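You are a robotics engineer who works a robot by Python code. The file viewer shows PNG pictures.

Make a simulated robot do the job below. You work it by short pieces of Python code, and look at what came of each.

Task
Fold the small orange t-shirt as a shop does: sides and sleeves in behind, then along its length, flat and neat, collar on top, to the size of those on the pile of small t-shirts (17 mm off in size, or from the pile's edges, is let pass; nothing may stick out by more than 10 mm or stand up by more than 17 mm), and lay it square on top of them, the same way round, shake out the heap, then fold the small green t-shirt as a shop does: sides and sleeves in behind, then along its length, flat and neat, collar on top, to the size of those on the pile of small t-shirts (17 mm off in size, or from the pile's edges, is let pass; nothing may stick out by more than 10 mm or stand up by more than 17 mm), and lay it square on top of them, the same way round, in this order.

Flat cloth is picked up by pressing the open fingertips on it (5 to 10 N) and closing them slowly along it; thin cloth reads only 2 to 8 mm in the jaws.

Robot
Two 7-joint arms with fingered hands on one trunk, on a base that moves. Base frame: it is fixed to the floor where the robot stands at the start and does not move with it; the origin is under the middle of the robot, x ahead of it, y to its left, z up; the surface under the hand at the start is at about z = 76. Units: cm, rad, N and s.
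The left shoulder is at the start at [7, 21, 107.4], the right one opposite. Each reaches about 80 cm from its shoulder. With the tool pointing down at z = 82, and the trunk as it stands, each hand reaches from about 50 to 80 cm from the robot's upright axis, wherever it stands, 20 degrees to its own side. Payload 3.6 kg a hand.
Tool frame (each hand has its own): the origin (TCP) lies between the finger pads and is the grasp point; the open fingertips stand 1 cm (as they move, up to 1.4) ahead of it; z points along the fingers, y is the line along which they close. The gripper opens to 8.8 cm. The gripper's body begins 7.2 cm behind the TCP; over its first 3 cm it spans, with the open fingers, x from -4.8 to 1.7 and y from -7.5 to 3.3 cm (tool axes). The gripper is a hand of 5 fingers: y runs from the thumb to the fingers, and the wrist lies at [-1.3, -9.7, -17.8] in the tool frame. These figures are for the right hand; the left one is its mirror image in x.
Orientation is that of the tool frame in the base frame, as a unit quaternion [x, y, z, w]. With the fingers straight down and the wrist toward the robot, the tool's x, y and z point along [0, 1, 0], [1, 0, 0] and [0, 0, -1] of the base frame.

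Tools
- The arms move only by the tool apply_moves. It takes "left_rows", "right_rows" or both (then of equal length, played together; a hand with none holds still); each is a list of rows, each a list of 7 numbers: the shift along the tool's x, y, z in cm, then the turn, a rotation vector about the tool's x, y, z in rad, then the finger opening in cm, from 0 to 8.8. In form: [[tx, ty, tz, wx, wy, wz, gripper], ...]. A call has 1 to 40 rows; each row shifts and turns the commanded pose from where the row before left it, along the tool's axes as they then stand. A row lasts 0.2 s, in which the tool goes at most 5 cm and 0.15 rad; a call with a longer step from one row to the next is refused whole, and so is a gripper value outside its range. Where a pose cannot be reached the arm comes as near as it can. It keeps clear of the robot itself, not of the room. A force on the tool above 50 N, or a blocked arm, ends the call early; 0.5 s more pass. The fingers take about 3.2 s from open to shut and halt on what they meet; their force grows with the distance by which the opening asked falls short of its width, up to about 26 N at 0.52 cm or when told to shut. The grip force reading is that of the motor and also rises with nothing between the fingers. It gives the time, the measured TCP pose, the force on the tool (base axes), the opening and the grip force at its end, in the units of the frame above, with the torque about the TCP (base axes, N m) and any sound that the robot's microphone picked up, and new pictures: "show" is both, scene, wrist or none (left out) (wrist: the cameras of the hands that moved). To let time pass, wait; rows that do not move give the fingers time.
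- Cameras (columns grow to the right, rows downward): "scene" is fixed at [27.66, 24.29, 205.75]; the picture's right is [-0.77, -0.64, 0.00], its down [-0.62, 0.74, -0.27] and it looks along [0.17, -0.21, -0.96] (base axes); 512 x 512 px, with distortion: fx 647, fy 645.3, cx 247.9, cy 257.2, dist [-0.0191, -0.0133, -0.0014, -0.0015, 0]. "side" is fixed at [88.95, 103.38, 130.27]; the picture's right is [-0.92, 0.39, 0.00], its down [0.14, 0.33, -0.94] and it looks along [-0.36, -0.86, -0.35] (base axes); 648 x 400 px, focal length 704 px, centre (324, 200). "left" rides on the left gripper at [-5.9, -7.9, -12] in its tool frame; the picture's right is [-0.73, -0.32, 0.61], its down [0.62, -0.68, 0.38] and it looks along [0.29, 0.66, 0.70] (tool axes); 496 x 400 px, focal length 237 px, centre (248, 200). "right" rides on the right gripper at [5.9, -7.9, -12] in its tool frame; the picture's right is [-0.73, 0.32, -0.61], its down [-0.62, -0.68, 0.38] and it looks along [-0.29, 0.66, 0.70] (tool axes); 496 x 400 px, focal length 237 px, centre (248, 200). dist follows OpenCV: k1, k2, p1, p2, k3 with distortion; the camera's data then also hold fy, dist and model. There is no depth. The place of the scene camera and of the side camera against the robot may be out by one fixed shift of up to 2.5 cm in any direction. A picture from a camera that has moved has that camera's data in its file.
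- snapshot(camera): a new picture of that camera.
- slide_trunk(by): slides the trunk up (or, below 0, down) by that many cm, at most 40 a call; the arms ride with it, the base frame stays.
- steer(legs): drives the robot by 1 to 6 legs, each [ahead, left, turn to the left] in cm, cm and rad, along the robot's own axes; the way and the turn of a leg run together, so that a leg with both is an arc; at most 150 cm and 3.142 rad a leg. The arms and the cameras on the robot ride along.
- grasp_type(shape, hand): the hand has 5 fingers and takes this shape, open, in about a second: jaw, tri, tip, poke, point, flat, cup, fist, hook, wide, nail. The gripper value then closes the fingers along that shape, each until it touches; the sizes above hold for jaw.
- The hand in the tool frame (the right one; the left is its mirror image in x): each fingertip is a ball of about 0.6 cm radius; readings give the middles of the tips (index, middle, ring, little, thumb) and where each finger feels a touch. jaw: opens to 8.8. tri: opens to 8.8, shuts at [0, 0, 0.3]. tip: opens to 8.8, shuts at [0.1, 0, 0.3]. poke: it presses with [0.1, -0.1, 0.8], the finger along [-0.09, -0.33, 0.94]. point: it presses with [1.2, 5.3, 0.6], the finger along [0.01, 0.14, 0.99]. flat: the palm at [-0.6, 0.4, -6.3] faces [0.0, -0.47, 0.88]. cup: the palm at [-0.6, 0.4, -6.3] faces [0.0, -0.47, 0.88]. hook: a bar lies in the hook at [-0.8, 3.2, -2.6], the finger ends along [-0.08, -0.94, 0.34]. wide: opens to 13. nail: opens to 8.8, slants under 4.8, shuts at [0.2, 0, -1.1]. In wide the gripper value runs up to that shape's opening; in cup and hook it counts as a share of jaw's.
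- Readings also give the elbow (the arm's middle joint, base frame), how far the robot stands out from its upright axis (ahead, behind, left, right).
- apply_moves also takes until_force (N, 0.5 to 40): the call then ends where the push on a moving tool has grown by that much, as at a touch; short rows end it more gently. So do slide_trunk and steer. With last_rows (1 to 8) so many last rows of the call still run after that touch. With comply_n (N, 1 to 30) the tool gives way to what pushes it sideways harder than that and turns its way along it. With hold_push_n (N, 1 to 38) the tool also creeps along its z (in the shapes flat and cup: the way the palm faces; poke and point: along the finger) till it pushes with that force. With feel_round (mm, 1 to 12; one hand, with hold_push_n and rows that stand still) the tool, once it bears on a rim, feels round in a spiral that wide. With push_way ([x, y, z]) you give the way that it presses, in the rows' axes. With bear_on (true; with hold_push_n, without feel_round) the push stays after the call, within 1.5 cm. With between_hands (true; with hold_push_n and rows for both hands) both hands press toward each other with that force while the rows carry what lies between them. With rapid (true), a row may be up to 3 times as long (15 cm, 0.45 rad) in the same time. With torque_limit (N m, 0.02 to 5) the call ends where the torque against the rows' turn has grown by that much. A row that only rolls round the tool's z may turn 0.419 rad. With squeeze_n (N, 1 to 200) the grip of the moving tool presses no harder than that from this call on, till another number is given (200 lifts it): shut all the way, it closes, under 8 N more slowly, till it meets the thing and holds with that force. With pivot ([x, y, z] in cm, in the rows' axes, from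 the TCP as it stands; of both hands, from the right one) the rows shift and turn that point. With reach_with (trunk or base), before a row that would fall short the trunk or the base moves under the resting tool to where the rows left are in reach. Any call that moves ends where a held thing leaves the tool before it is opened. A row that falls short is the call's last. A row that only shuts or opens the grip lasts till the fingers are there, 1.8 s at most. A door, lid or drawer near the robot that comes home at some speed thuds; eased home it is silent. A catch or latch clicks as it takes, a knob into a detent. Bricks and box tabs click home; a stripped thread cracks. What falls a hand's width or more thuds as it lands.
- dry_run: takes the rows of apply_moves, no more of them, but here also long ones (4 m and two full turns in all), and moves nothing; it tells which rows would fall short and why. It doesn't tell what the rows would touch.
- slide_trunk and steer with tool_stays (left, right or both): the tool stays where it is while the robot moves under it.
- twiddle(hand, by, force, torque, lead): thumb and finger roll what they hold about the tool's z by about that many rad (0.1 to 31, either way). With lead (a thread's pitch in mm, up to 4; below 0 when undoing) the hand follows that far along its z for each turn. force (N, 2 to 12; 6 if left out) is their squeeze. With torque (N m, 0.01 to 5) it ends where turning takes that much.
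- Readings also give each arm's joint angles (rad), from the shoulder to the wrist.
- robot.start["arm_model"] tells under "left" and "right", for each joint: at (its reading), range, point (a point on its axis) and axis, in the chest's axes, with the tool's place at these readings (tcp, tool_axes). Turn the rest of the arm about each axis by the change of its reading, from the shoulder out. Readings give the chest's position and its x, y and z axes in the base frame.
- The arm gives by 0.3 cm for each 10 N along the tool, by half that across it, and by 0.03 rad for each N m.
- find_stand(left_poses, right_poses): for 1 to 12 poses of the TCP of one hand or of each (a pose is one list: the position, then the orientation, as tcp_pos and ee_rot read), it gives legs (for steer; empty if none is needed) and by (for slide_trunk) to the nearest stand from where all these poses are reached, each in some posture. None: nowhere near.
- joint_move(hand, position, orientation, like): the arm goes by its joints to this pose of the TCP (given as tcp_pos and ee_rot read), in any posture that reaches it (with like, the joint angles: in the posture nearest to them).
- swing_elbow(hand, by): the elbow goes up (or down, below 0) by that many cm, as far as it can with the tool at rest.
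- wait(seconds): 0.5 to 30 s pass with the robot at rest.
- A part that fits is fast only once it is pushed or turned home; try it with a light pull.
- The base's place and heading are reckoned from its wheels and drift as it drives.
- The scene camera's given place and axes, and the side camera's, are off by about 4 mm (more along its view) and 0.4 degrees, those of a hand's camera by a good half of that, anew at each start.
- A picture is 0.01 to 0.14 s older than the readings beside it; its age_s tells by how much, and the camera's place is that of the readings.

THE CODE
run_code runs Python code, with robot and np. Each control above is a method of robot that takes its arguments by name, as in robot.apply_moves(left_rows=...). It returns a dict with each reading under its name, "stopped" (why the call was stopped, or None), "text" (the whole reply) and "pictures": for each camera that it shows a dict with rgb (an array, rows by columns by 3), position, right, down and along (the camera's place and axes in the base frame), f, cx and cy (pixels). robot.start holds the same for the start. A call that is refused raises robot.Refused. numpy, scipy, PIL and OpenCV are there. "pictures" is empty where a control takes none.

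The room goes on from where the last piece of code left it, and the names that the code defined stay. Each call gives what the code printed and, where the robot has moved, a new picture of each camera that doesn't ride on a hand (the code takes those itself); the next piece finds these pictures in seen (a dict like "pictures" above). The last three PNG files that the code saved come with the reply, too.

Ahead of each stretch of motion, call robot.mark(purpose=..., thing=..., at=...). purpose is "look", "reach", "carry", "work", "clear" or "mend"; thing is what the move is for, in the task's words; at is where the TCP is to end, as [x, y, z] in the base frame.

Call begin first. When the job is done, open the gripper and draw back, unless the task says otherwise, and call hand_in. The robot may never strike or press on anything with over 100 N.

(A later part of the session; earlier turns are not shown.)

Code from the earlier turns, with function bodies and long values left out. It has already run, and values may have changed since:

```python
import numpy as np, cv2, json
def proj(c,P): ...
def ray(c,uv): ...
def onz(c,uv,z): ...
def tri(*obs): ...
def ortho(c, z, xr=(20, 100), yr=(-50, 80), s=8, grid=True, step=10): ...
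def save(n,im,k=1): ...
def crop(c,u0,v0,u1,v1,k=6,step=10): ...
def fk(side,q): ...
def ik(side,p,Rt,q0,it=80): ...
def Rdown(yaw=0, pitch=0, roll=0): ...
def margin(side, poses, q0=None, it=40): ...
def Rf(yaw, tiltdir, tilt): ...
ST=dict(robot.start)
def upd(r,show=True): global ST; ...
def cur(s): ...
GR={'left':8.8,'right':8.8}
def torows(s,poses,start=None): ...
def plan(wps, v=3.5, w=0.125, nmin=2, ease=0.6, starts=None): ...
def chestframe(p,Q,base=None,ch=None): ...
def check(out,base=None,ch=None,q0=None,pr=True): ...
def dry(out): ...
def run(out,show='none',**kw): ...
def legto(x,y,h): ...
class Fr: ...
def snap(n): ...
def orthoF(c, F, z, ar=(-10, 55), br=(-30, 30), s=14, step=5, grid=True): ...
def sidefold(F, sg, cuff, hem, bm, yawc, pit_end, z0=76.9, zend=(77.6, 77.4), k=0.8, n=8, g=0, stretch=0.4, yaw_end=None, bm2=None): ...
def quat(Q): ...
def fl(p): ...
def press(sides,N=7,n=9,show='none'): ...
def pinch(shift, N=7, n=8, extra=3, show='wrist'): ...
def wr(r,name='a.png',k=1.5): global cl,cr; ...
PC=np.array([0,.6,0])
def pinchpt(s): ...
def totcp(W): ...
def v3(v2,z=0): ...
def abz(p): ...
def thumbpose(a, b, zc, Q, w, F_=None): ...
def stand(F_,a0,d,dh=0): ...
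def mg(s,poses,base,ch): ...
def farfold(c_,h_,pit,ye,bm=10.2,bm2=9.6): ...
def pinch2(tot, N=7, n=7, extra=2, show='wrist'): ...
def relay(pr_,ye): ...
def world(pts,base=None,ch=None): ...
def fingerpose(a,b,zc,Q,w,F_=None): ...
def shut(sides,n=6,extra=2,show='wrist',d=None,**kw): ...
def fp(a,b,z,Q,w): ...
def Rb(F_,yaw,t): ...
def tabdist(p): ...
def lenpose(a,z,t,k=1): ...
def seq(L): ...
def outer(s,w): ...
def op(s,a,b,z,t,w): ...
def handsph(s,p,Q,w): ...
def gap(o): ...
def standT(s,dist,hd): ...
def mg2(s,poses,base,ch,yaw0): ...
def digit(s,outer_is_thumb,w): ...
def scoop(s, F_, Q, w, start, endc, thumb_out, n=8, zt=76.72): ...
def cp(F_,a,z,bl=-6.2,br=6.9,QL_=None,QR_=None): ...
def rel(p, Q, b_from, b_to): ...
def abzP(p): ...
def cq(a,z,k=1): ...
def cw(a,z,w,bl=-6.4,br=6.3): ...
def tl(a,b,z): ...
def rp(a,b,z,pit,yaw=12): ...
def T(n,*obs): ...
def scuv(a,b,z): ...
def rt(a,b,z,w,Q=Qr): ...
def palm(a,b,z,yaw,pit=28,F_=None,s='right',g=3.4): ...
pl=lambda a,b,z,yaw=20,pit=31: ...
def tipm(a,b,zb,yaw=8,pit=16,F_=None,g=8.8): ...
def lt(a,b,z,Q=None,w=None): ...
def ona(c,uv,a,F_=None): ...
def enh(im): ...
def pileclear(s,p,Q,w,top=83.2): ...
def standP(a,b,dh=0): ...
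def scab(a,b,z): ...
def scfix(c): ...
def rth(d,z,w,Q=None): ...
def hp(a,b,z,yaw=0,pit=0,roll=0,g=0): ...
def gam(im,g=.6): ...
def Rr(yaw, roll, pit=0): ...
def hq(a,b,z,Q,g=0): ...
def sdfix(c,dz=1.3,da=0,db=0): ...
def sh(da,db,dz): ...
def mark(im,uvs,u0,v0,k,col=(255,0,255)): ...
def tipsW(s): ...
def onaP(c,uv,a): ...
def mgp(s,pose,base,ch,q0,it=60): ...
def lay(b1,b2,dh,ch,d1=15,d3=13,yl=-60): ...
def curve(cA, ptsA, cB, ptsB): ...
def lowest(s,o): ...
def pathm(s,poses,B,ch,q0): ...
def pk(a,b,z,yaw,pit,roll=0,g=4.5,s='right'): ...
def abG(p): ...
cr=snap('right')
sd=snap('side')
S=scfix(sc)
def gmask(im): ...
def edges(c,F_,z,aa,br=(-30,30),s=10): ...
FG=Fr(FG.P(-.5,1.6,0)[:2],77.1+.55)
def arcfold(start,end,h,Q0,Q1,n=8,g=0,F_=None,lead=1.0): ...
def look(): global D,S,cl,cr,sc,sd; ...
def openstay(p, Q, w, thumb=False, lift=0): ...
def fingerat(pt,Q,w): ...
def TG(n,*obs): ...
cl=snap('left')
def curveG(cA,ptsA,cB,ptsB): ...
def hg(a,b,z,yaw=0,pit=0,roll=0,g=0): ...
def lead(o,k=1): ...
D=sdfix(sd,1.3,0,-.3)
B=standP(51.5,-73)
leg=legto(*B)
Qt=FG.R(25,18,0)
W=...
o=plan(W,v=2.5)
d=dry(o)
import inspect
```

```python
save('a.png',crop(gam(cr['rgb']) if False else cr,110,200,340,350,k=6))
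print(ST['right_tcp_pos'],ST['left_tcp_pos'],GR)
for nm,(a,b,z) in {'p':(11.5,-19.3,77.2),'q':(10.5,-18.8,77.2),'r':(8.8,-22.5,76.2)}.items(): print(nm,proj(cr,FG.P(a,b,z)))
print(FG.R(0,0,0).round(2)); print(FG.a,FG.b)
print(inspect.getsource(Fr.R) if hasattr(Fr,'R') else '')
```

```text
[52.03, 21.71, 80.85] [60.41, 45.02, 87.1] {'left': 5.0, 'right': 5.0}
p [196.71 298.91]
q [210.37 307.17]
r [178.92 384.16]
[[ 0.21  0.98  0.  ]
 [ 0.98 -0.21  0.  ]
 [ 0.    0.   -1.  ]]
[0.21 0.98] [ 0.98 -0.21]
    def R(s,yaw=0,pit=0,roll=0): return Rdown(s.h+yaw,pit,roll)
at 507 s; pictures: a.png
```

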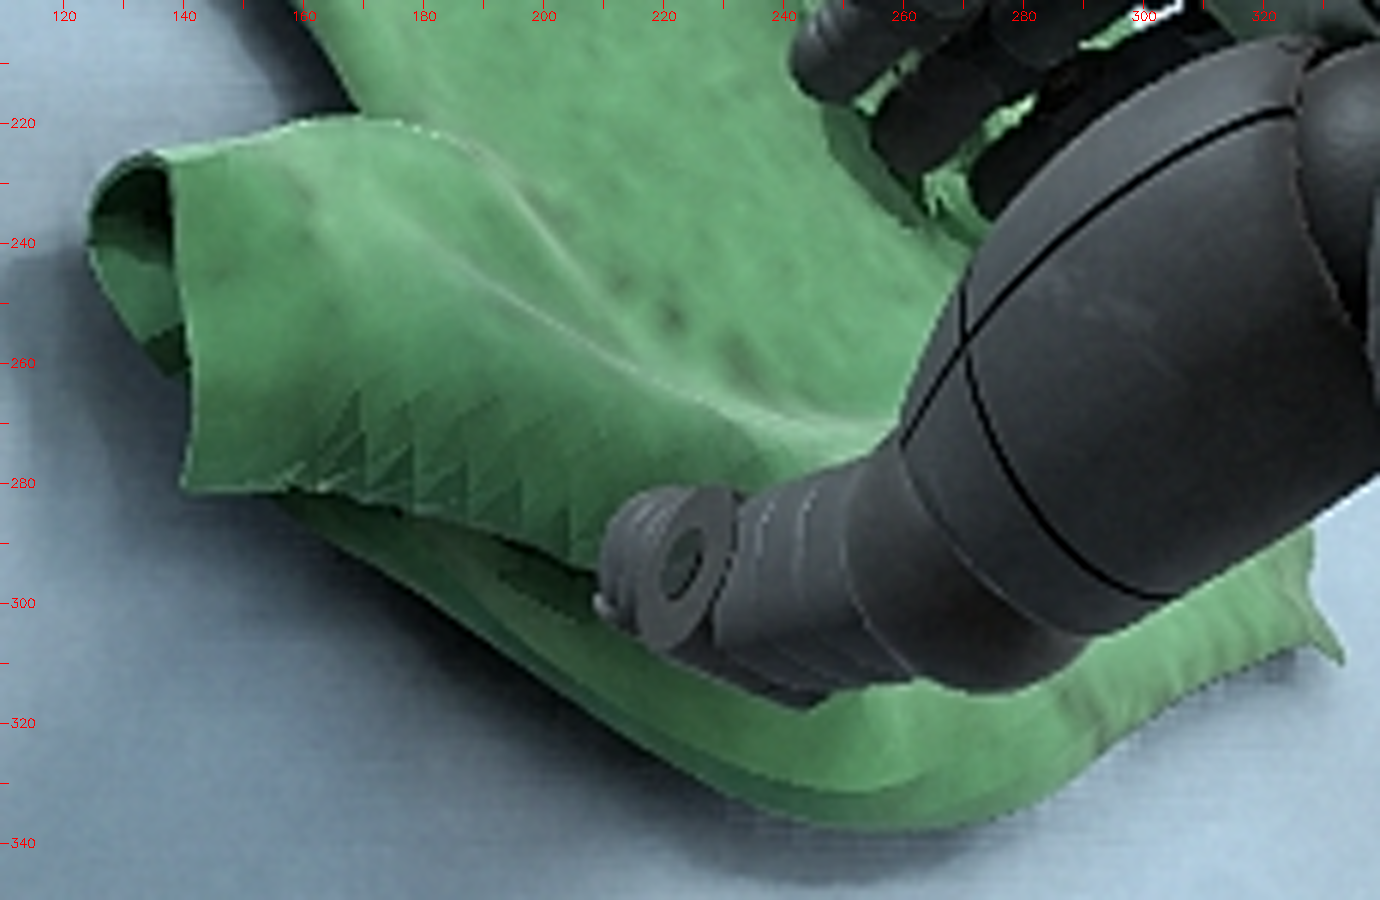

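```python
Qt=FG.R(25,18,0)
p1=thumbpose(11.3,-19.3,76.7,Qt,5,FG)
robot.mark(purpose='mend',thing='near sleeve of the green t-shirt',at=fl(thumbpose(8.8,-22.3,76.7,Qt,5,FG)))
o=plan({'right':[(thumbpose(11.2,-19.5,77.8,Qt,5,FG),Qt,5),(p1,Qt,5)]},v=.6)
r=run(o,show='wrist',until_force=4)
print([abG(t).round(1) for t in tipsW('right')])
cr=r['pictures']['right']
save('a.png',crop(cr,110,200,340,380,k=5))
```

```text
t=509.3 stopped=None base=[10.36, 44.19, -0.29] chest=[10.6, 44.2, 106.3]
  left [60.39, 44.99, 87.14] F [0.3, 0.0, 0.3] w 4.94 gf 0.0 q [ 2.01  0.79 -2.09  2.18  1.12 -1.18  1.56]
  right [52.51, 21.66, 77.99] F [-0.4, 0.3, 3.4] w 4.94 gf 0.2 q [ 1.55  0.91 -2.09  2.25  0.11 -0.83  1.57]
[array([ 14.2, -14.2,  78.6]), array([ 13. , -13.6,  78.7]), array([ 11.6, -13. ,  79. ]), array([ 10.5, -12.7,  79.9]), array([ 11.4, -19.3,  76.8])]
at 509 s; pictures: scene, side, a.png
```

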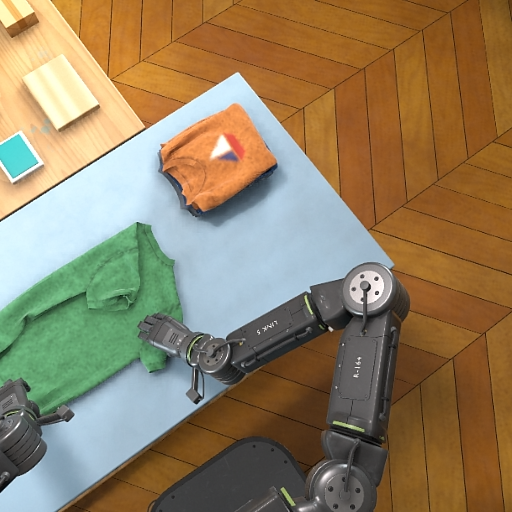

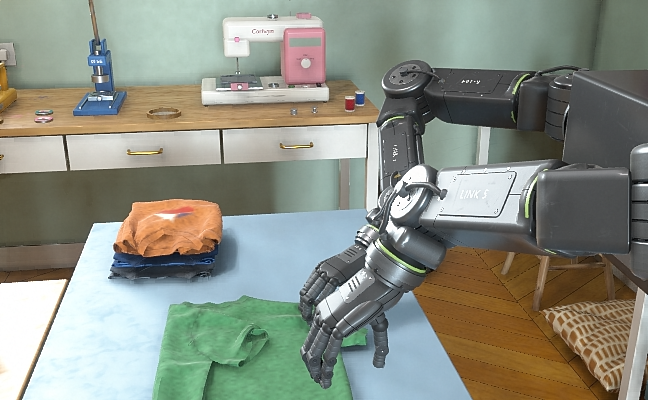

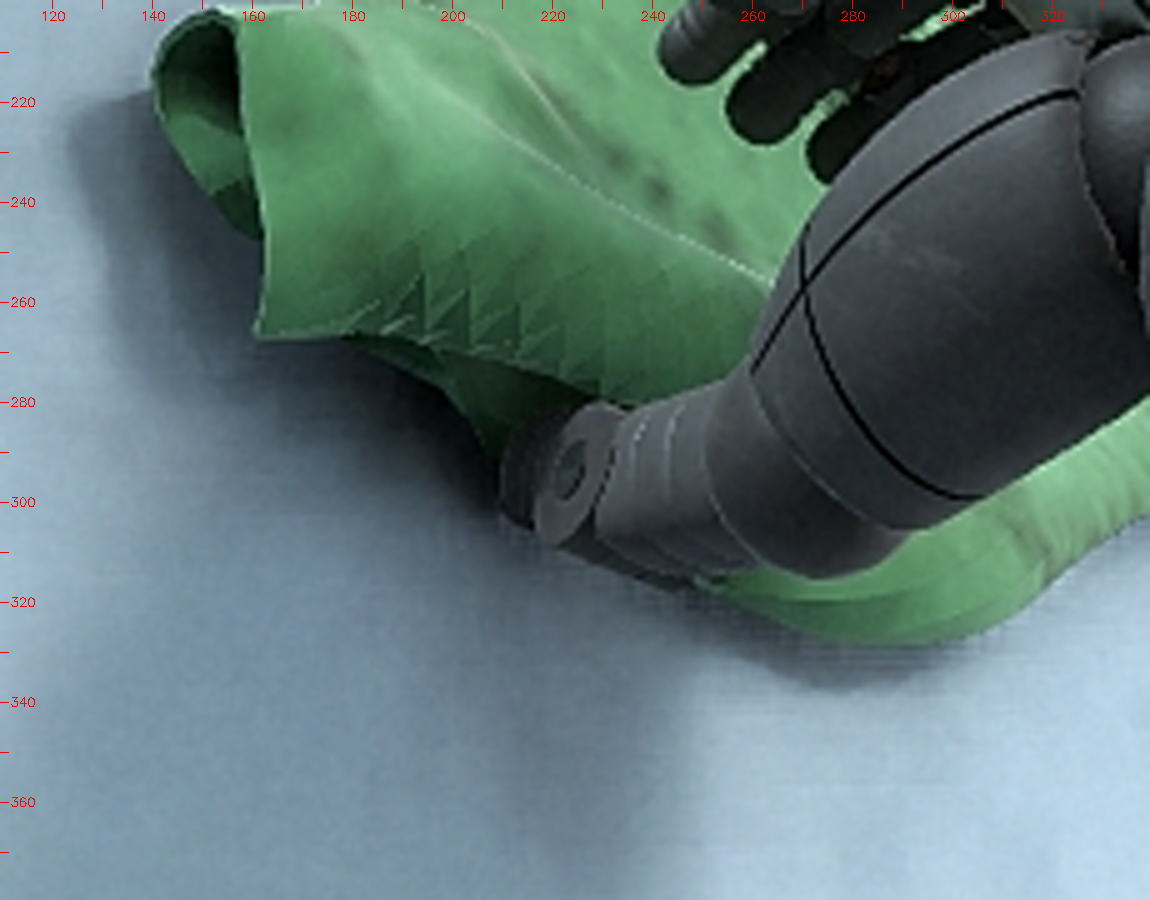

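```python
o=plan({'right':[(thumbpose(8.8,-22.2,76.7,Qt,5,FG),Qt,5)]},v=.8)
r=run(o,show='none')
look()
print([abG(t).round(1) for t in tipsW('right')])
save('a.png',crop(cr,80,130,380,380,k=4))
save('b.png',orthoF(S,FG,77.3,(-5,35),(-30,12),s=18))
```

```text
t=511.2 stopped=None base=[10.36, 44.19, -0.29] chest=[10.6, 44.22, 106.29]
  left [60.41, 45.0, 87.11] F [0.0, 0.2, 0.0] w 4.94 gf 0.1 q [ 2.01  0.79 -2.09  2.18  1.12 -1.17  1.56]
  right [49.27, 19.9, 77.94] F [2.1, 1.1, 6.2] w 4.91 gf 0.0 q [ 1.53  1.05 -2.12  2.34  0.04 -0.79  1.54]
[array([ 11.9, -17. ,  78.6]), array([ 10.6, -16.4,  78.6]), array([  9.3, -15.8,  78.9]), array([  8.1, -15.4,  79.9]), array([  9. , -22.1,  76.8])]
at 511 s; pictures: scene, side, a.png, b.png
```

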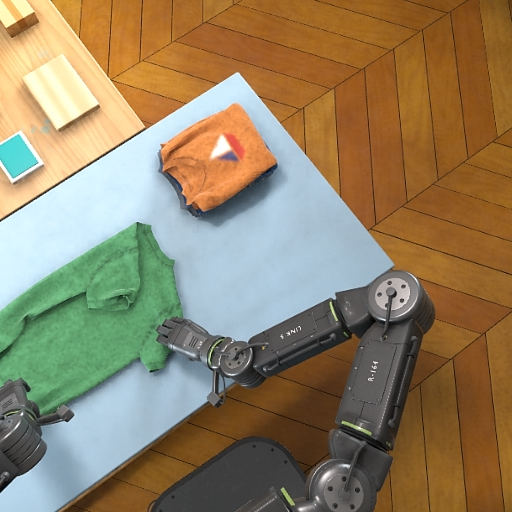

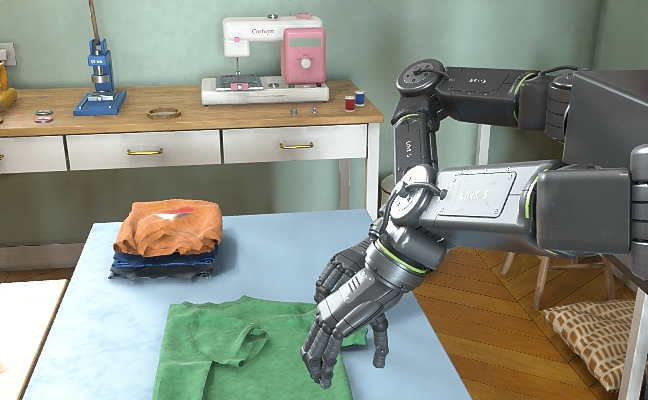

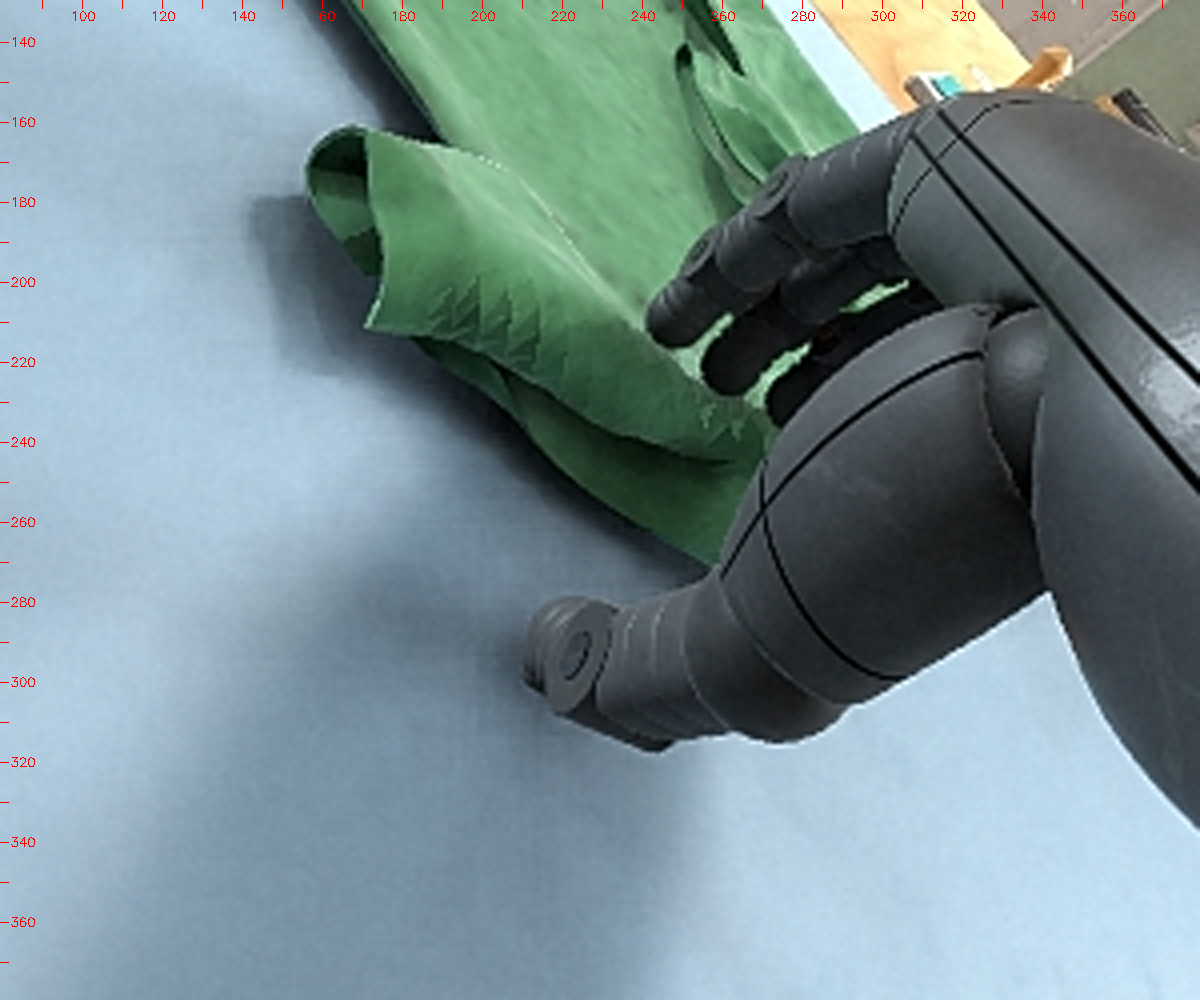

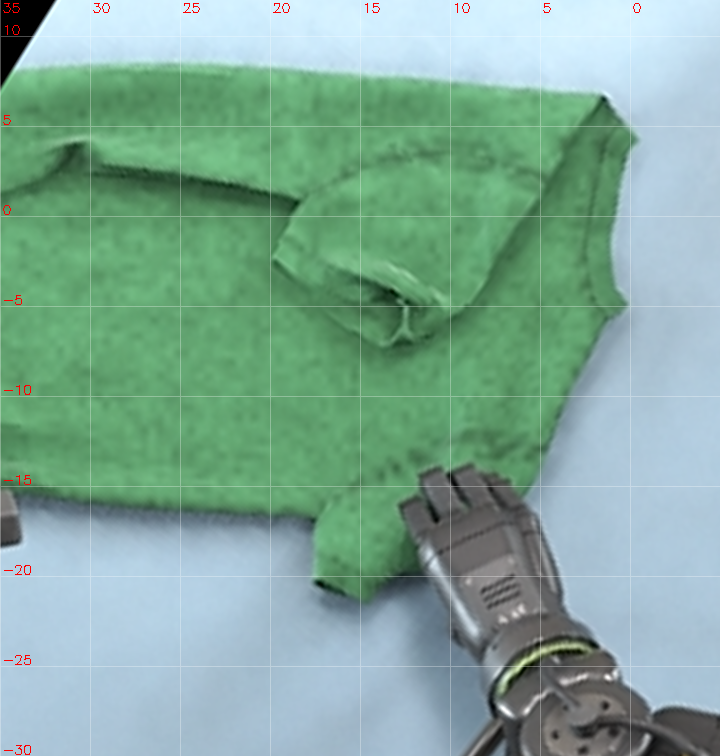

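```python
for uv,z in [((211,234),76.6),((230,255),76.6),((258,270),76.6),((207,223),77.6),((230,238),77.4),((260,245),77.2),((171,211),78.2)]: print(uv,abG(onz(cr,uv,z)).round(1))
robot.mark(purpose='mend',thing='near sleeve of the green t-shirt',at=fl(thumbpose(9.5,-21.4,76.9,Qt,5,FG)))
o=plan({'right':[(thumbpose(9.4,-21.3,78.0,Qt,5,FG),Qt,5),(thumbpose(10.6,-19.3,78.2,Qt,5,FG),Qt,5),(thumbpose(11.3,-18.3,77.8,Qt,5,FG),Qt,5),(thumbpose(11.4,-18.2,76.9,Qt,5,FG),Qt,5)]},v=.9)
r=run(o,show='wrist')
print([abG(t).round(1) for t in tipsW('right')])
cr=r['pictures']['right']
save('a.png',crop(cr,110,180,340,380,k=5))
```

```text
(211, 234) [ 11.9 -19.5  76.6]
(230, 255) [ 10.  -19.2  76.6]
(258, 270) [  7.9 -17.7  76.6]
(207, 223) [ 12.5 -20.4  77.6]
(230, 238) [ 10.9 -19.2  77.4]
(260, 245) [  9.1 -16.3  77.2]
(171, 211) [ 13.9 -23.   78.2]
t=513.4 stopped=None base=[10.36, 44.19, -0.29] chest=[10.62, 44.18, 106.34]
  left [60.39, 44.98, 87.14] F [0.3, 0.1, 0.2] w 4.94 gf 0.0 q [ 2.01  0.79 -2.09  2.18  1.12 -1.18  1.57]
  right [53.62, 21.47, 78.13] F [-0.4, -0.4, 2.9] w 4.99 gf 0.1 q [ 1.55  0.9  -2.08  2.22  0.12 -0.79  1.56]
[array([ 14.3, -13.1,  78.8]), array([ 13.1, -12.4,  78.8]), array([ 11.7, -11.9,  79.1]), array([ 10.6, -11.5,  80.1]), array([ 11.2, -18.3,  77. ])]
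at 513 s; pictures: scene, side, a.png
```

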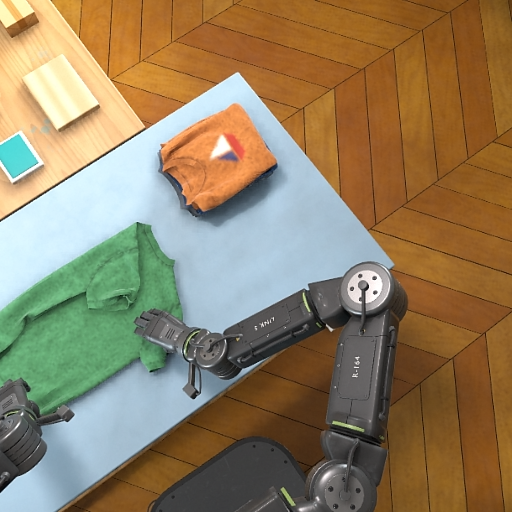

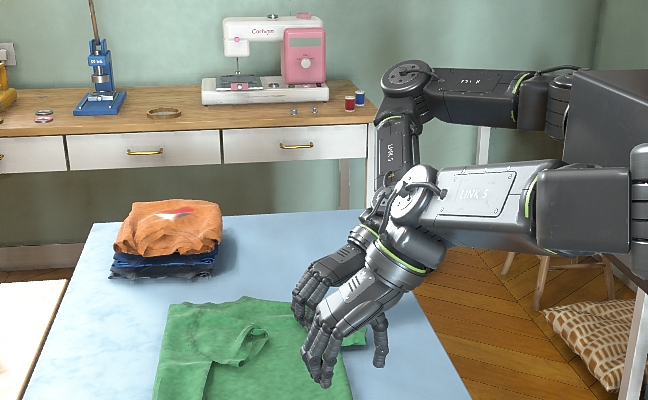

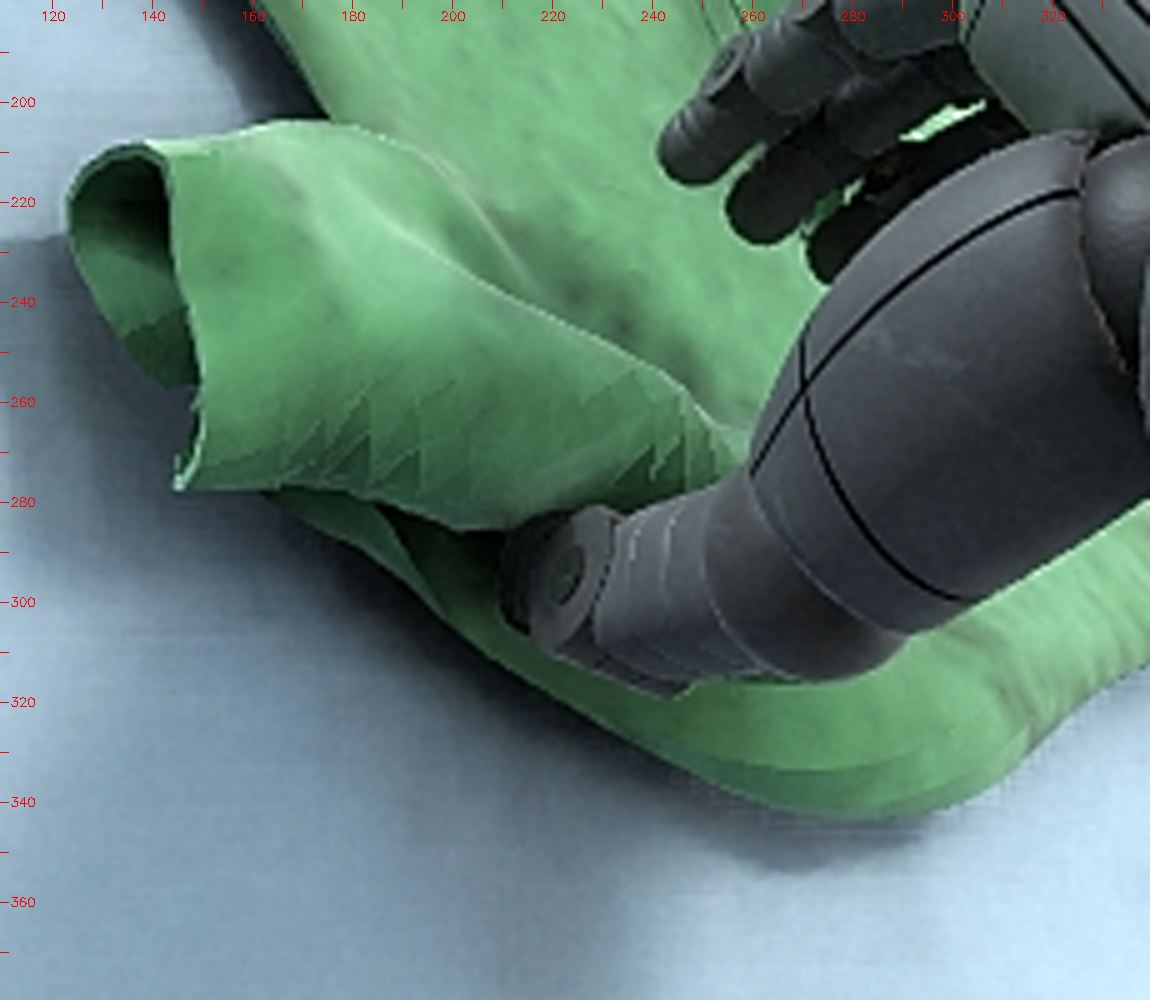

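```python
o=plan({'right':[(thumbpose(9.9,-19.7,76.88,Qt,5,FG),Qt,5),(thumbpose(9.2,-21.3,76.88,Qt,5,FG),Qt,5)]},v=.7)
r=run(o,show='none')
look()
print([abG(t).round(1) for t in tipsW('right')])
save('a.png',crop(cr,80,130,380,380,k=4))
save('b.png',orthoF(S,FG,77.3,(-5,35),(-30,12),s=18))
```

```text
t=515.6 stopped=None base=[10.36, 44.19, -0.29] chest=[10.61, 44.21, 106.24]
  left [60.41, 45.0, 87.12] F [0.5, 0.0, 0.2] w 4.94 gf 0.1 q [ 2.01  0.79 -2.09  2.18  1.12 -1.18  1.56]
  right [50.2, 20.02, 78.09] F [1.8, 0.2, 5.1] w 4.99 gf 0.0 q [ 1.56  1.01 -2.13  2.32  0.05 -0.8   1.55]
[array([ 12.2, -16.1,  78.8]), array([ 10.9, -15.5,  78.8]), array([  9.6, -14.9,  79.1]), array([  8.5, -14.6,  80.1]), array([  9. , -21.3,  76.9])]
at 516 s; pictures: scene, side, a.png, b.png
```

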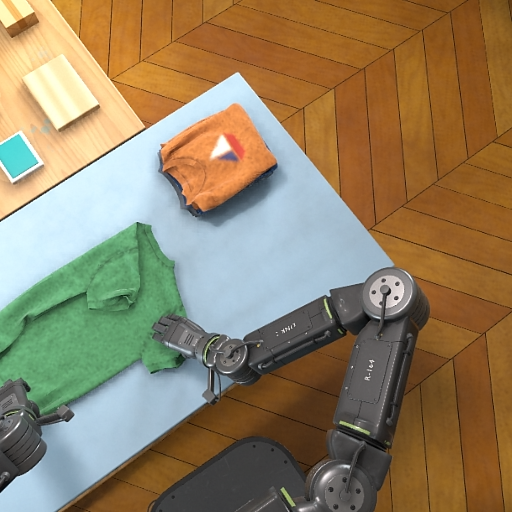

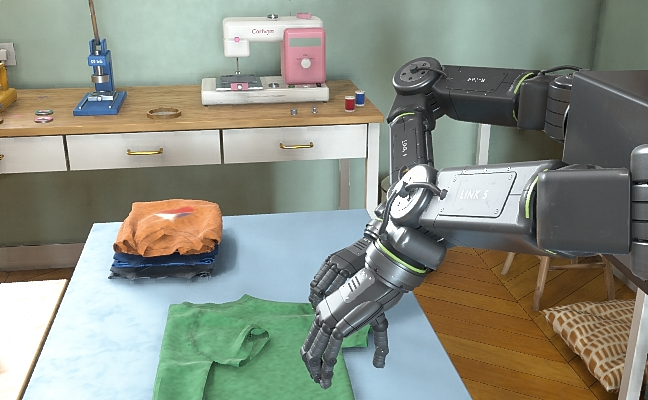

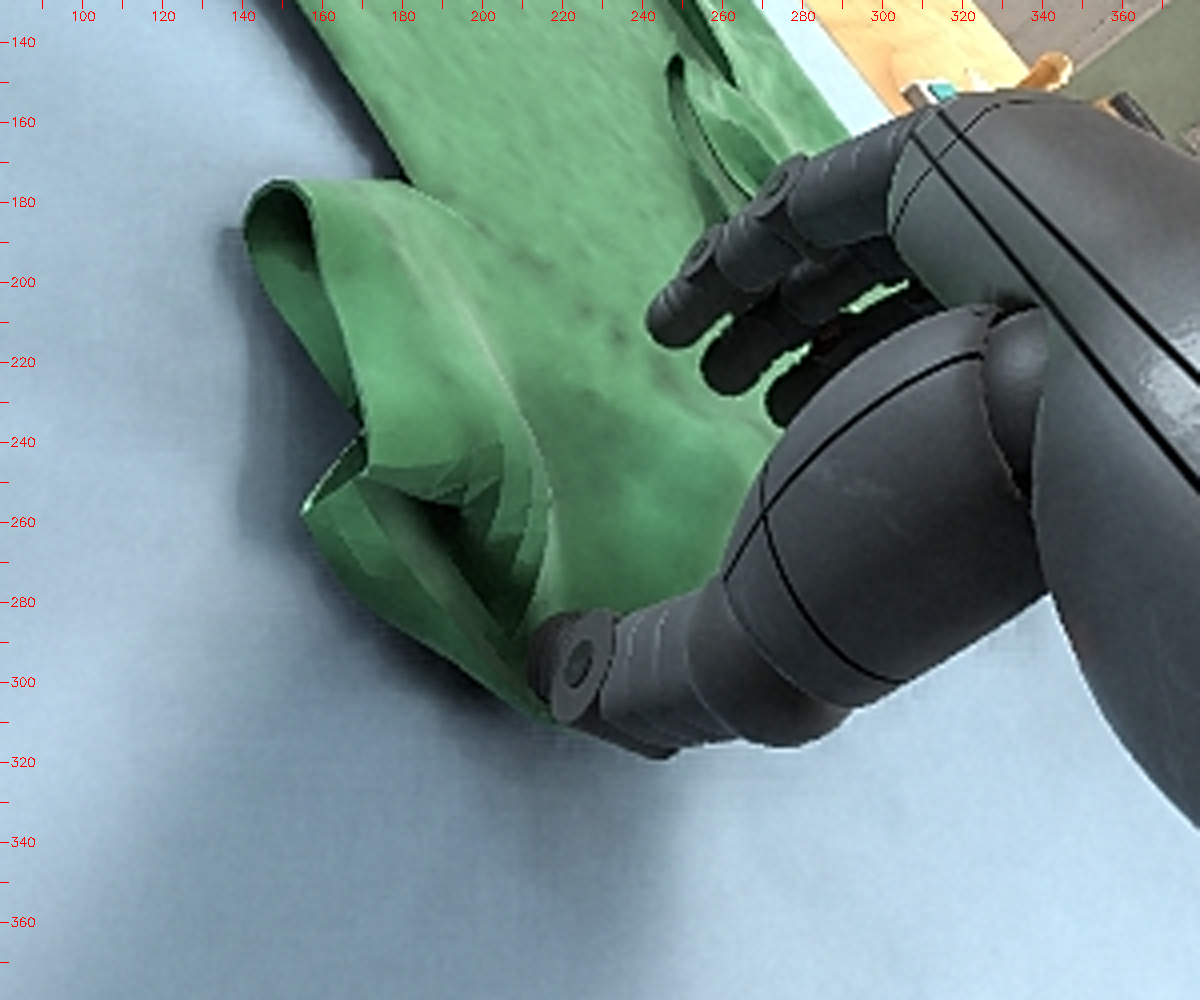

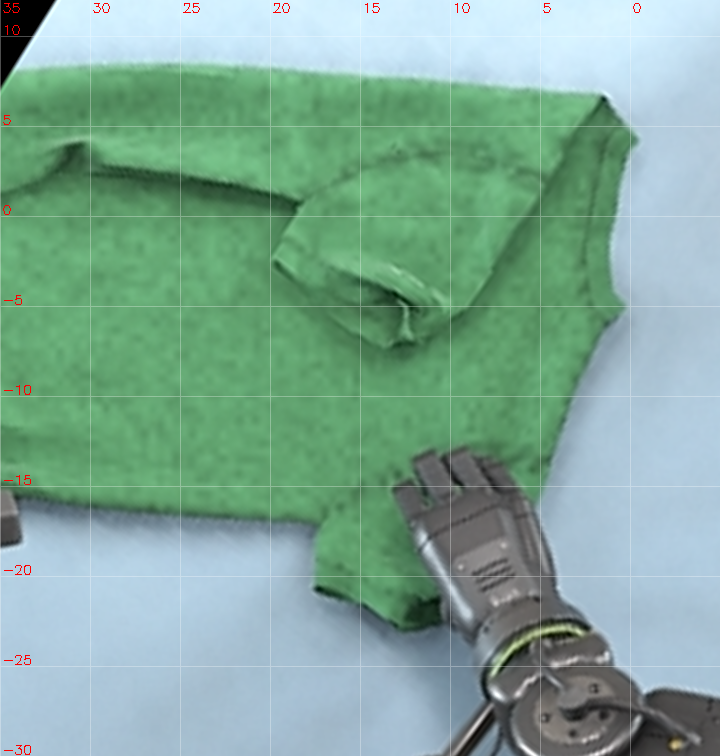

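```python
crA=cr
Qg=FG.R(10,25,0)
pg=thumbpose(11.0,-26.0,78.6,Qg,3.5,FG)
robot.mark(purpose='reach',thing='near cuff of the green t-shirt',at=fl(pg))
o=plan({'right':[(thumbpose(8.3,-21.9,77.3,Qt,5,FG),Qt,5),(thumbpose(8.0,-23.5,79.0,Qt,5,FG),Qt,4.7),(pg,Qg,3.5)]},v=1.2)
dry(o)
r=run(o)
look()
print([abG(t).round(1) for t in tipsW('right')])
save('a.png',crop(cr,120,120,420,370,k=4))
save('b.png',orthoF(S,FG,77.3,(-5,35),(-30,12),s=18))
```

```text
right hand would fall short: row 7, 8, 9 (row 7: joint 4 at its end (1 is at the shoulder); short by 0.6 cm and 0.035 rad; the last pose is in reach with the trunk moved by 5.0 cm; with reach_with the robot looks for a place from which the rows are in reach)
right fingertips at the last pose, as now bent (base frame): [[48.1, 22.5, 80.7], [48.0, 21.1, 80.7], [47.9, 19.7, 81.0], [47.5, 18.4, 81.9], [42.3, 22.2, 78.1]]
t=517.6 stopped=None base=[10.36, 44.19, -0.29] chest=[10.61, 44.18, 106.24]
  left [60.41, 44.97, 87.12] F [0.3, 0.1, 0.0] w 4.94 gf 0.2 q [ 2.01  0.79 -2.09  2.18  1.12 -1.18  1.56]
  right [46.32, 20.31, 79.88] F [0.2, -0.1, 0.1] w 3.82 gf 0.0 q [ 1.47  1.07 -2.1   2.52 -0.08 -1.09  1.65]
[array([ 10.9, -20.3,  80.5]), array([  9.7, -19.7,  80.4]), array([  8.3, -19.5,  80.8]), array([  7.1, -19.4,  81.8]), array([  9.2, -24.7,  78.7])]
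at 518 s; pictures: scene, side, a.png, b.png
```

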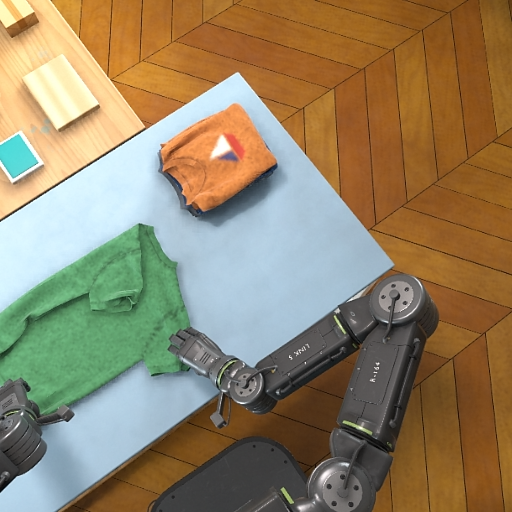

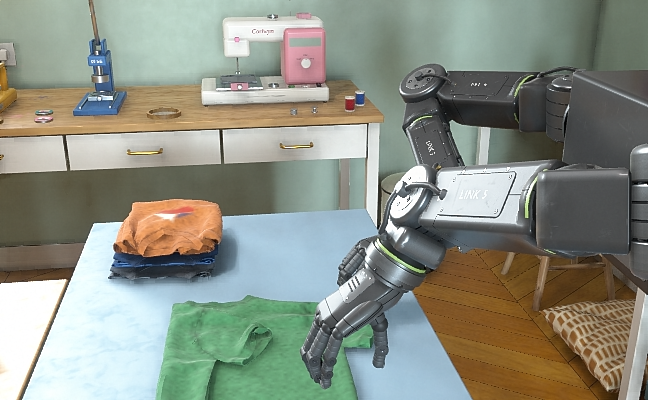

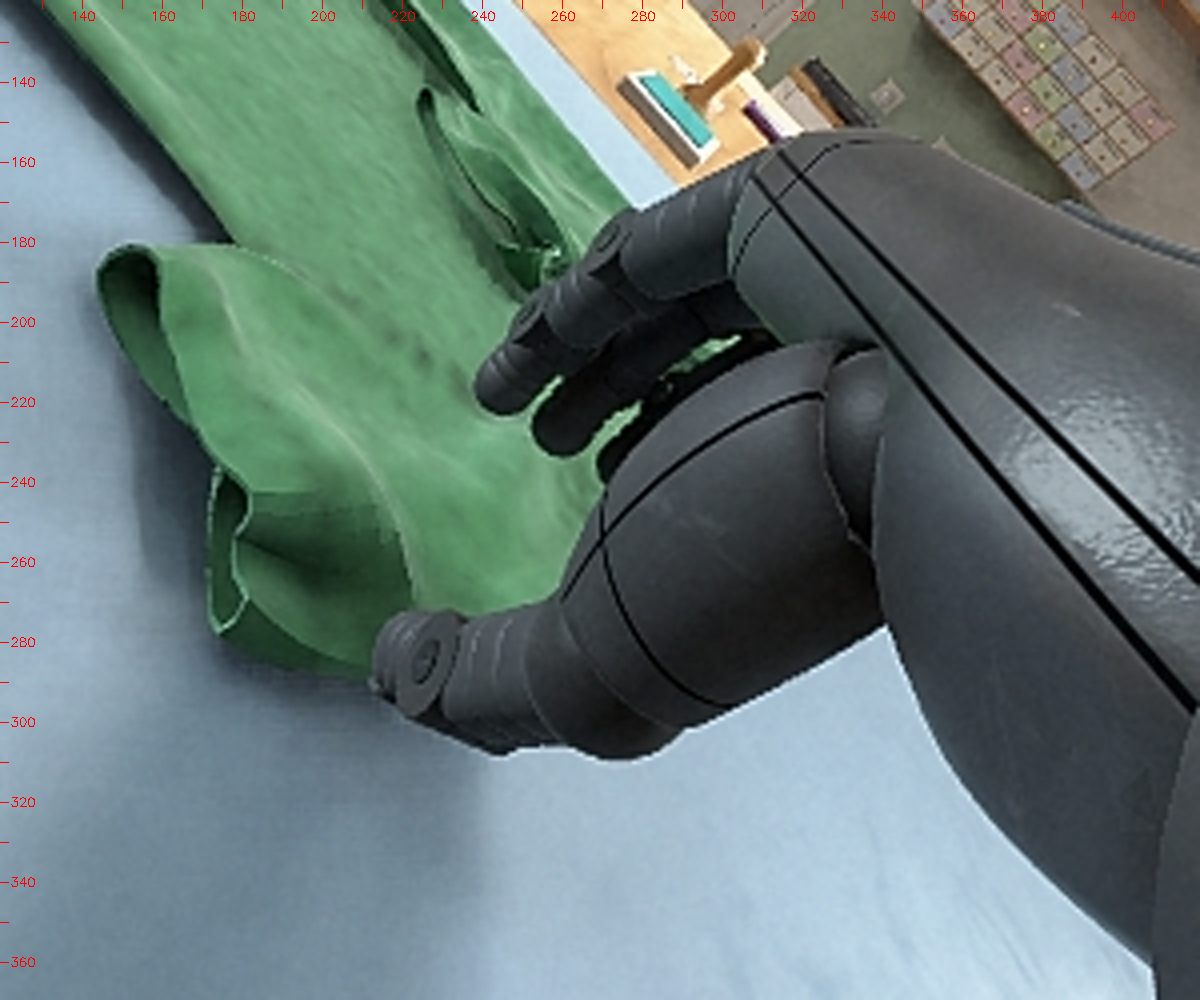

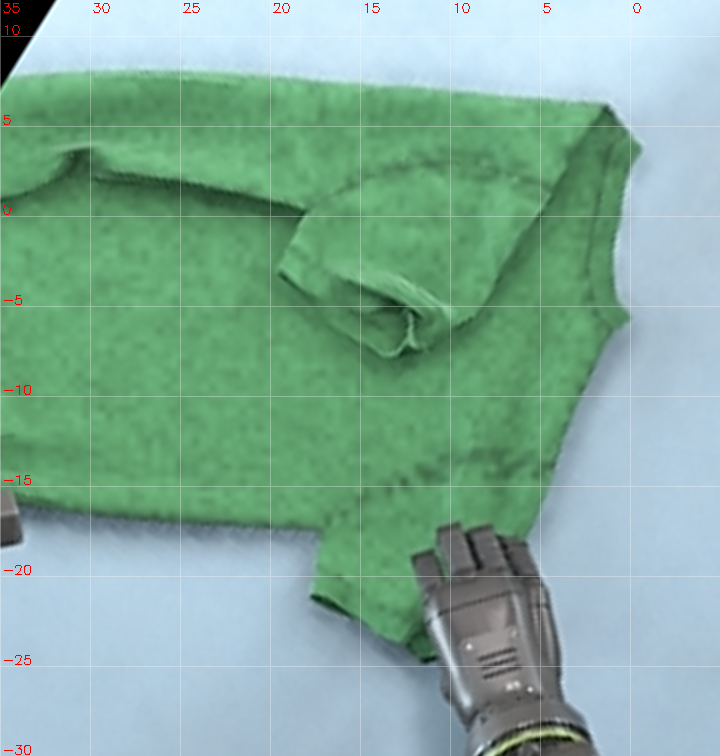

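```python
save('a.png',crop(S,135,340,205,395,k=14,step=5))
save('b.png',np.hstack([crop(sd,330,300,400,370,k=8),crop(cl,230,220,330,320,k=6)[:560]]))
save('c.png',np.vstack([orthoF(cl,FG,77.0,(15,50),(-24,12),s=18)]))
print(edges(S,FG,77.3,(2,4,8,12,16,20,24,28,32)))
```

```text
[(2, np.float64(-8.7), np.float64(6.4)), (4, np.float64(-13.6), np.float64(6.5)), (8, np.float64(-17.3), np.float64(6.9)), (12, np.float64(-24.3), np.float64(7.2)), (16, np.float64(-22.1), np.float64(7.5)), (20, np.float64(-17.3), np.float64(7.8)), (24, np.float64(-17.1), np.float64(8.1)), (28, np.float64(-16.8), np.float64(8.2)), (32, np.float64(-16.3), np.float64(8.0))]
at 518 s; pictures: a.png, b.png, c.png
```

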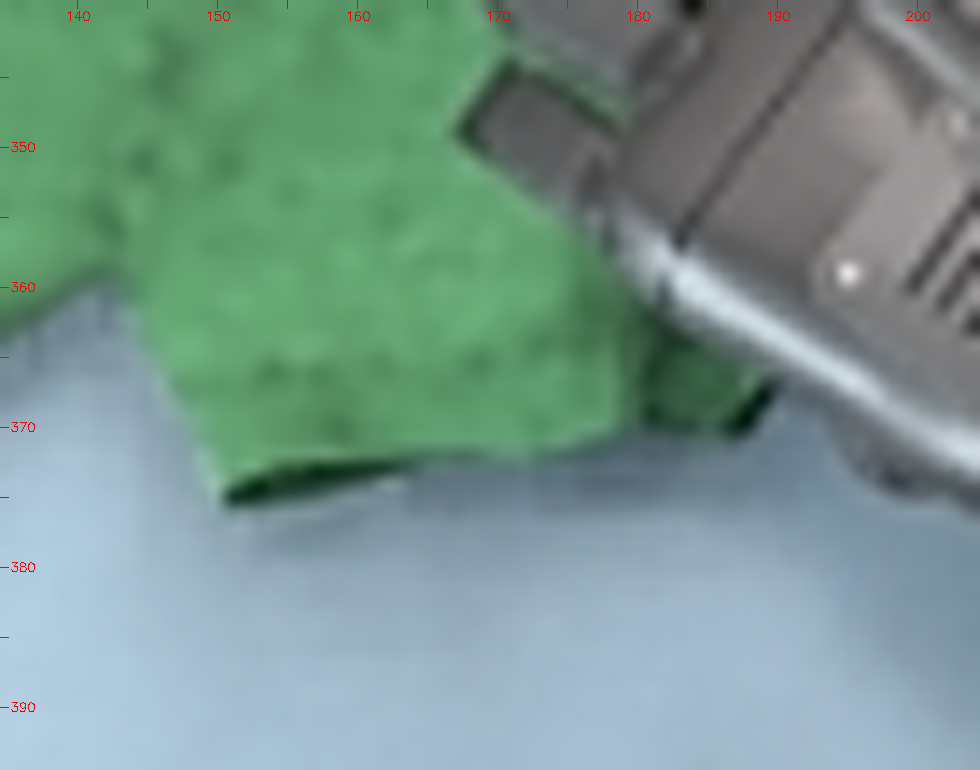

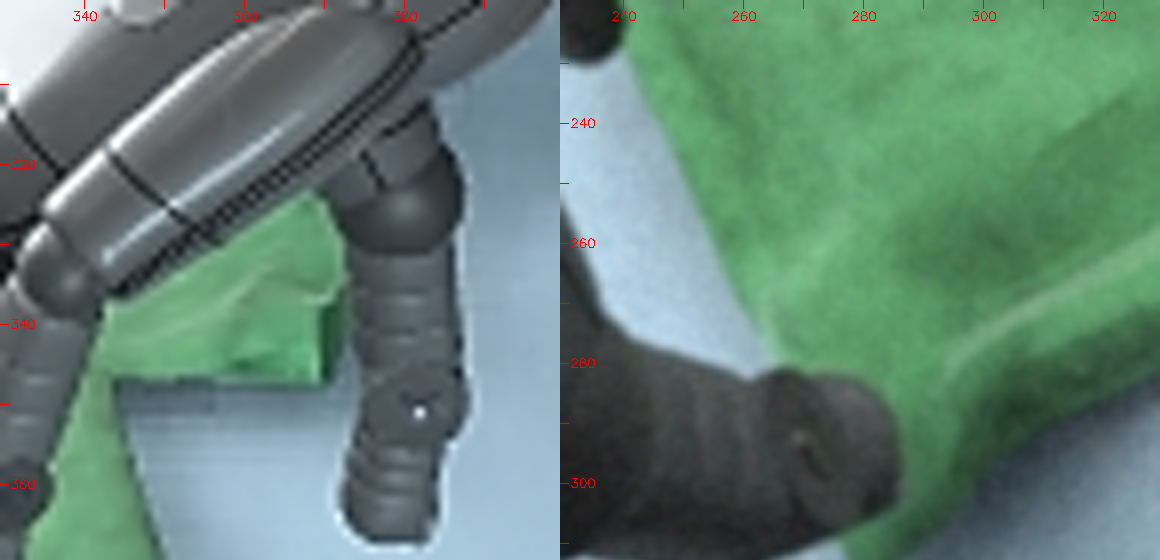

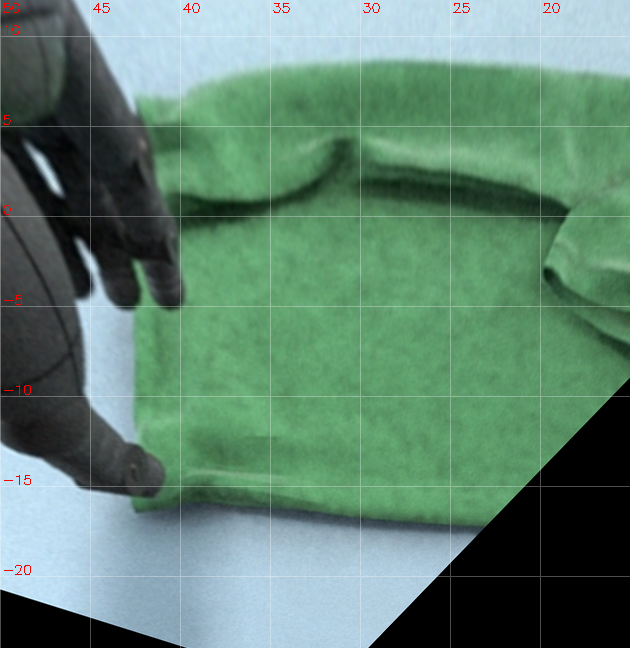

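```python
TG('corner',(cr,(174.5,277.5)),(S,(187.5,370.5)))
TG('ridge',(cr,(174,237)),(S,(179,370.5)))
TG('ridge',(cr,(174,237)),(D,(371,336.5)))
TG('ridge2',(cr,(181,243)),(S,(179,370.5)))
TG('low',(cr,(144,188)),(S,(150.5,375)))
curveG(cr,[(168,227),(175,237),(172,260),(174,277)],S,[(160,372),(172,372),(180,370),(187.5,370.5),(190,366)])
B0=ST['base'] if 'base' in ST else None
print([k for k in ST.keys()])
```

```text
corner [ 11.37 -24.69  76.19] [0.1 0.1]
ridge [ 12.97 -23.86  77.63] [0.2 0.2]
ridge [ 13.28 -22.12  76.1 ] [0.07 0.07]
ridge2 [ 12.68 -23.85  77.69] [0.09 0.09]
low [ 17.77 -20.84  75.97] [0.03 0.03]
(168, 227) [ 14.  -23.2  77.2] 0.0
(175, 237) [ 13.1 -23.6  77.4] 0.0
(172, 260) [ 12.2 -24.1  76.4] 0.0
(174, 277) [ 11.3 -24.6  76.1] 0.0
['stopped', 'text', 'clock', 'left_tcp_pos', 'left_ee_rot', 'left_force', 'left_moment', 'left_width', 'left_finger_force', 'left_shape', 'left_fingertips', 'left_joint angles', 'left_elbow', 'right_tcp_pos', 'right_ee_rot', 'right_force', 'right_moment', 'right_width', 'right_finger_force', 'right_shape', 'right_fingertips', 'right_joint angles', 'right_elbow', 'trunk travel left (down, up)', 'robot x, y, heading', 'stands out', 'chest position', 'chest axes', 'pictures', 'arm_model', "left joints allow a turn about the tool's z of", "right joints allow a turn about the tool's z of", 'left_mean force', 'right_mean force', 'stops so far', 'stopped in leg 1', 'stopped in row 9 (right hand)', 'left_touch', 'stopped in row 8 (left hand)', 'right_touch', 'left hand out of reach, approached as far as the arm can', 'right hand out of reach, approached as far as the arm can']
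at 518 s; pictures: none, as the robot has not moved
```

```python
Bc=np.array(ST['robot x, y, heading'],float); print(Bc, ST['trunk travel left (down, up)'])
q0=ST['right_joint angles']
for ch in (103,106.3,109,112):
  for back in (0,2,4):
    B=Bc+np.array([-back*np.cos(Bc[2]),-back*np.sin(Bc[2]),0])
    res=[]
    for yaw,pit in ((0,20),(10,20),(20,20),(0,12)):
        Q=FG.R(yaw,pit,0); res.append(mgp('right',(thumbpose(13.2,-25.2,76.8,Q,3,FG),Q),B,ch,q0)[0])
    for yaw,pit in ((0,0),(0,-10),(0,-20),(15,-15)):
        res.append(mgp('right',hg(12.6,4.8,79,yaw,pit)[:2],B,ch,q0)[0])
    print(ch,back,np.round(res,2))
```

```text
[10.36 44.19 -0.29] [-59.9, 34.1]
103 0 [-3.54 -2.26 -2.47 -0.48  0.45  0.38  0.27  0.37]
103 2 [-1.58  0.02  0.04  0.06  0.48  0.39 -0.63  0.34]
103 4 [-0.26  0.09  0.1   0.09  0.51  0.4  -2.33 -1.17]
106.3 0 [0.04 0.03 0.04 0.02 0.49 0.42 0.3  0.4 ]
106.3 2 [-2.84  0.09  0.1   0.03  0.52  0.43 -0.88  0.35]
106.3 4 [-1.25  0.14  0.16  0.07  0.56  0.36 -2.59 -1.44]
109 0 [ 0.11  0.1   0.1  -0.46  0.52  0.45  0.32  0.44]
109 2 [ 0.16  0.15  0.16  0.02  0.56  0.47 -1.21  0.17]
109 4 [ 0.21  0.18  0.22  0.06  0.59  0.17 -2.93 -1.79]
112 0 [ 0.18  0.17  0.18 -1.39  0.56  0.49  0.19  0.48]
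112 2 [ 0.23  0.23  0.24  0.02  0.61  0.49 -1.69 -0.6 ]
112 4 [ 0.29  0.24  0.29  0.06  0.56 -0.64 -3.43 -2.36]
at 518 s; pictures: none, as the robot has not moved
```

```python
clA=cl
robot.mark(purpose='reach',thing='near cuff and side edge of the green t-shirt',at=fl(thumbpose(13.2,-25.4,78.4,FG.R(0,20,0),3,FG)))
upd(robot.slide_trunk(by=3.8,tool_stays='right'))
QR=FG.R(0,20,0); QL=FG.R(0,18,0)
o=plan({'right':[(thumbpose(13.2,-25.5,78.4,QR,3,FG),QR,3)],'left':[(thumbpose(38.5,-17.6,78.6,QL,3,FG),QL,3)]},v=2.5)
r=dry(o)
if 'short' not in r['text'][:80]:
    run(o); look()
    print([abG(t).round(1) for t in tipsW('right')]);print([abG(t).round(1) for t in tipsW('left')])
    save('a.png',crop(cr,150,180,350,360,k=5))
    save('b.png',crop(cl,170,150,400,360,k=5))
```

```text
t=518.8 stopped=None base=[10.36, 44.19, -0.29] chest=[10.61, 44.18, 110.07]
  left [60.42, 45.02, 90.89] F [-0.2, -0.5, -0.6] w 4.94 gf 0.0 q [ 2.01  0.79 -2.1   2.18  1.12 -1.17  1.56]
  right [46.32, 20.34, 79.82] F [0.3, 0.5, 0.1] w 3.82 gf 0.1 q [ 1.38  1.03 -2.14  2.43 -0.22 -1.07  1.72]
every row is in reach
left fingertips at the last pose, as now bent (base frame): [[61.9, 45.6, 80.2], [62.3, 47.0, 80.1], [62.5, 48.4, 80.5], [62.6, 49.7, 81.5], [56.3, 47.3, 78.3]]
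right fingertips at the last pose, as now bent (base frame): [[48.4, 23.8, 80.0], [48.3, 22.4, 79.9], [47.8, 21.1, 80.3], [47.3, 19.9, 81.3], [43.7, 24.4, 78.2]]
t=522.6 stopped=None base=[10.36, 44.19, -0.29] chest=[10.56, 44.29, 110.07]
  left [59.1, 46.79, 79.5] F [0.2, 0.1, 0.2] w 3.04 gf 0.1 q [ 1.6   0.79 -2.29  2.31  0.1  -1.38  2.08]
  right [45.94, 23.84, 79.43] F [0.4, 0.2, 0.0] w 3.15 gf 0.0 q [-0.25  0.19 -0.49  2.43 -0.38 -1.21  0.43]
[array([ 13.7, -21.6,  79.9]), array([ 12.3, -21.5,  79.8]), array([ 11. , -21.6,  80.1]), array([  9.7, -21.7,  81.2]), array([ 13.2, -25.7,  78.4])]
[array([ 38. , -13.6,  79.9]), array([ 39.5, -13.6,  79.9]), array([ 40.7, -13.5,  80.1]), array([ 42. , -13.8,  81.2]), array([ 38.4, -17.7,  78.7])]
at 523 s; pictures: scene, side, a.png, b.png
```

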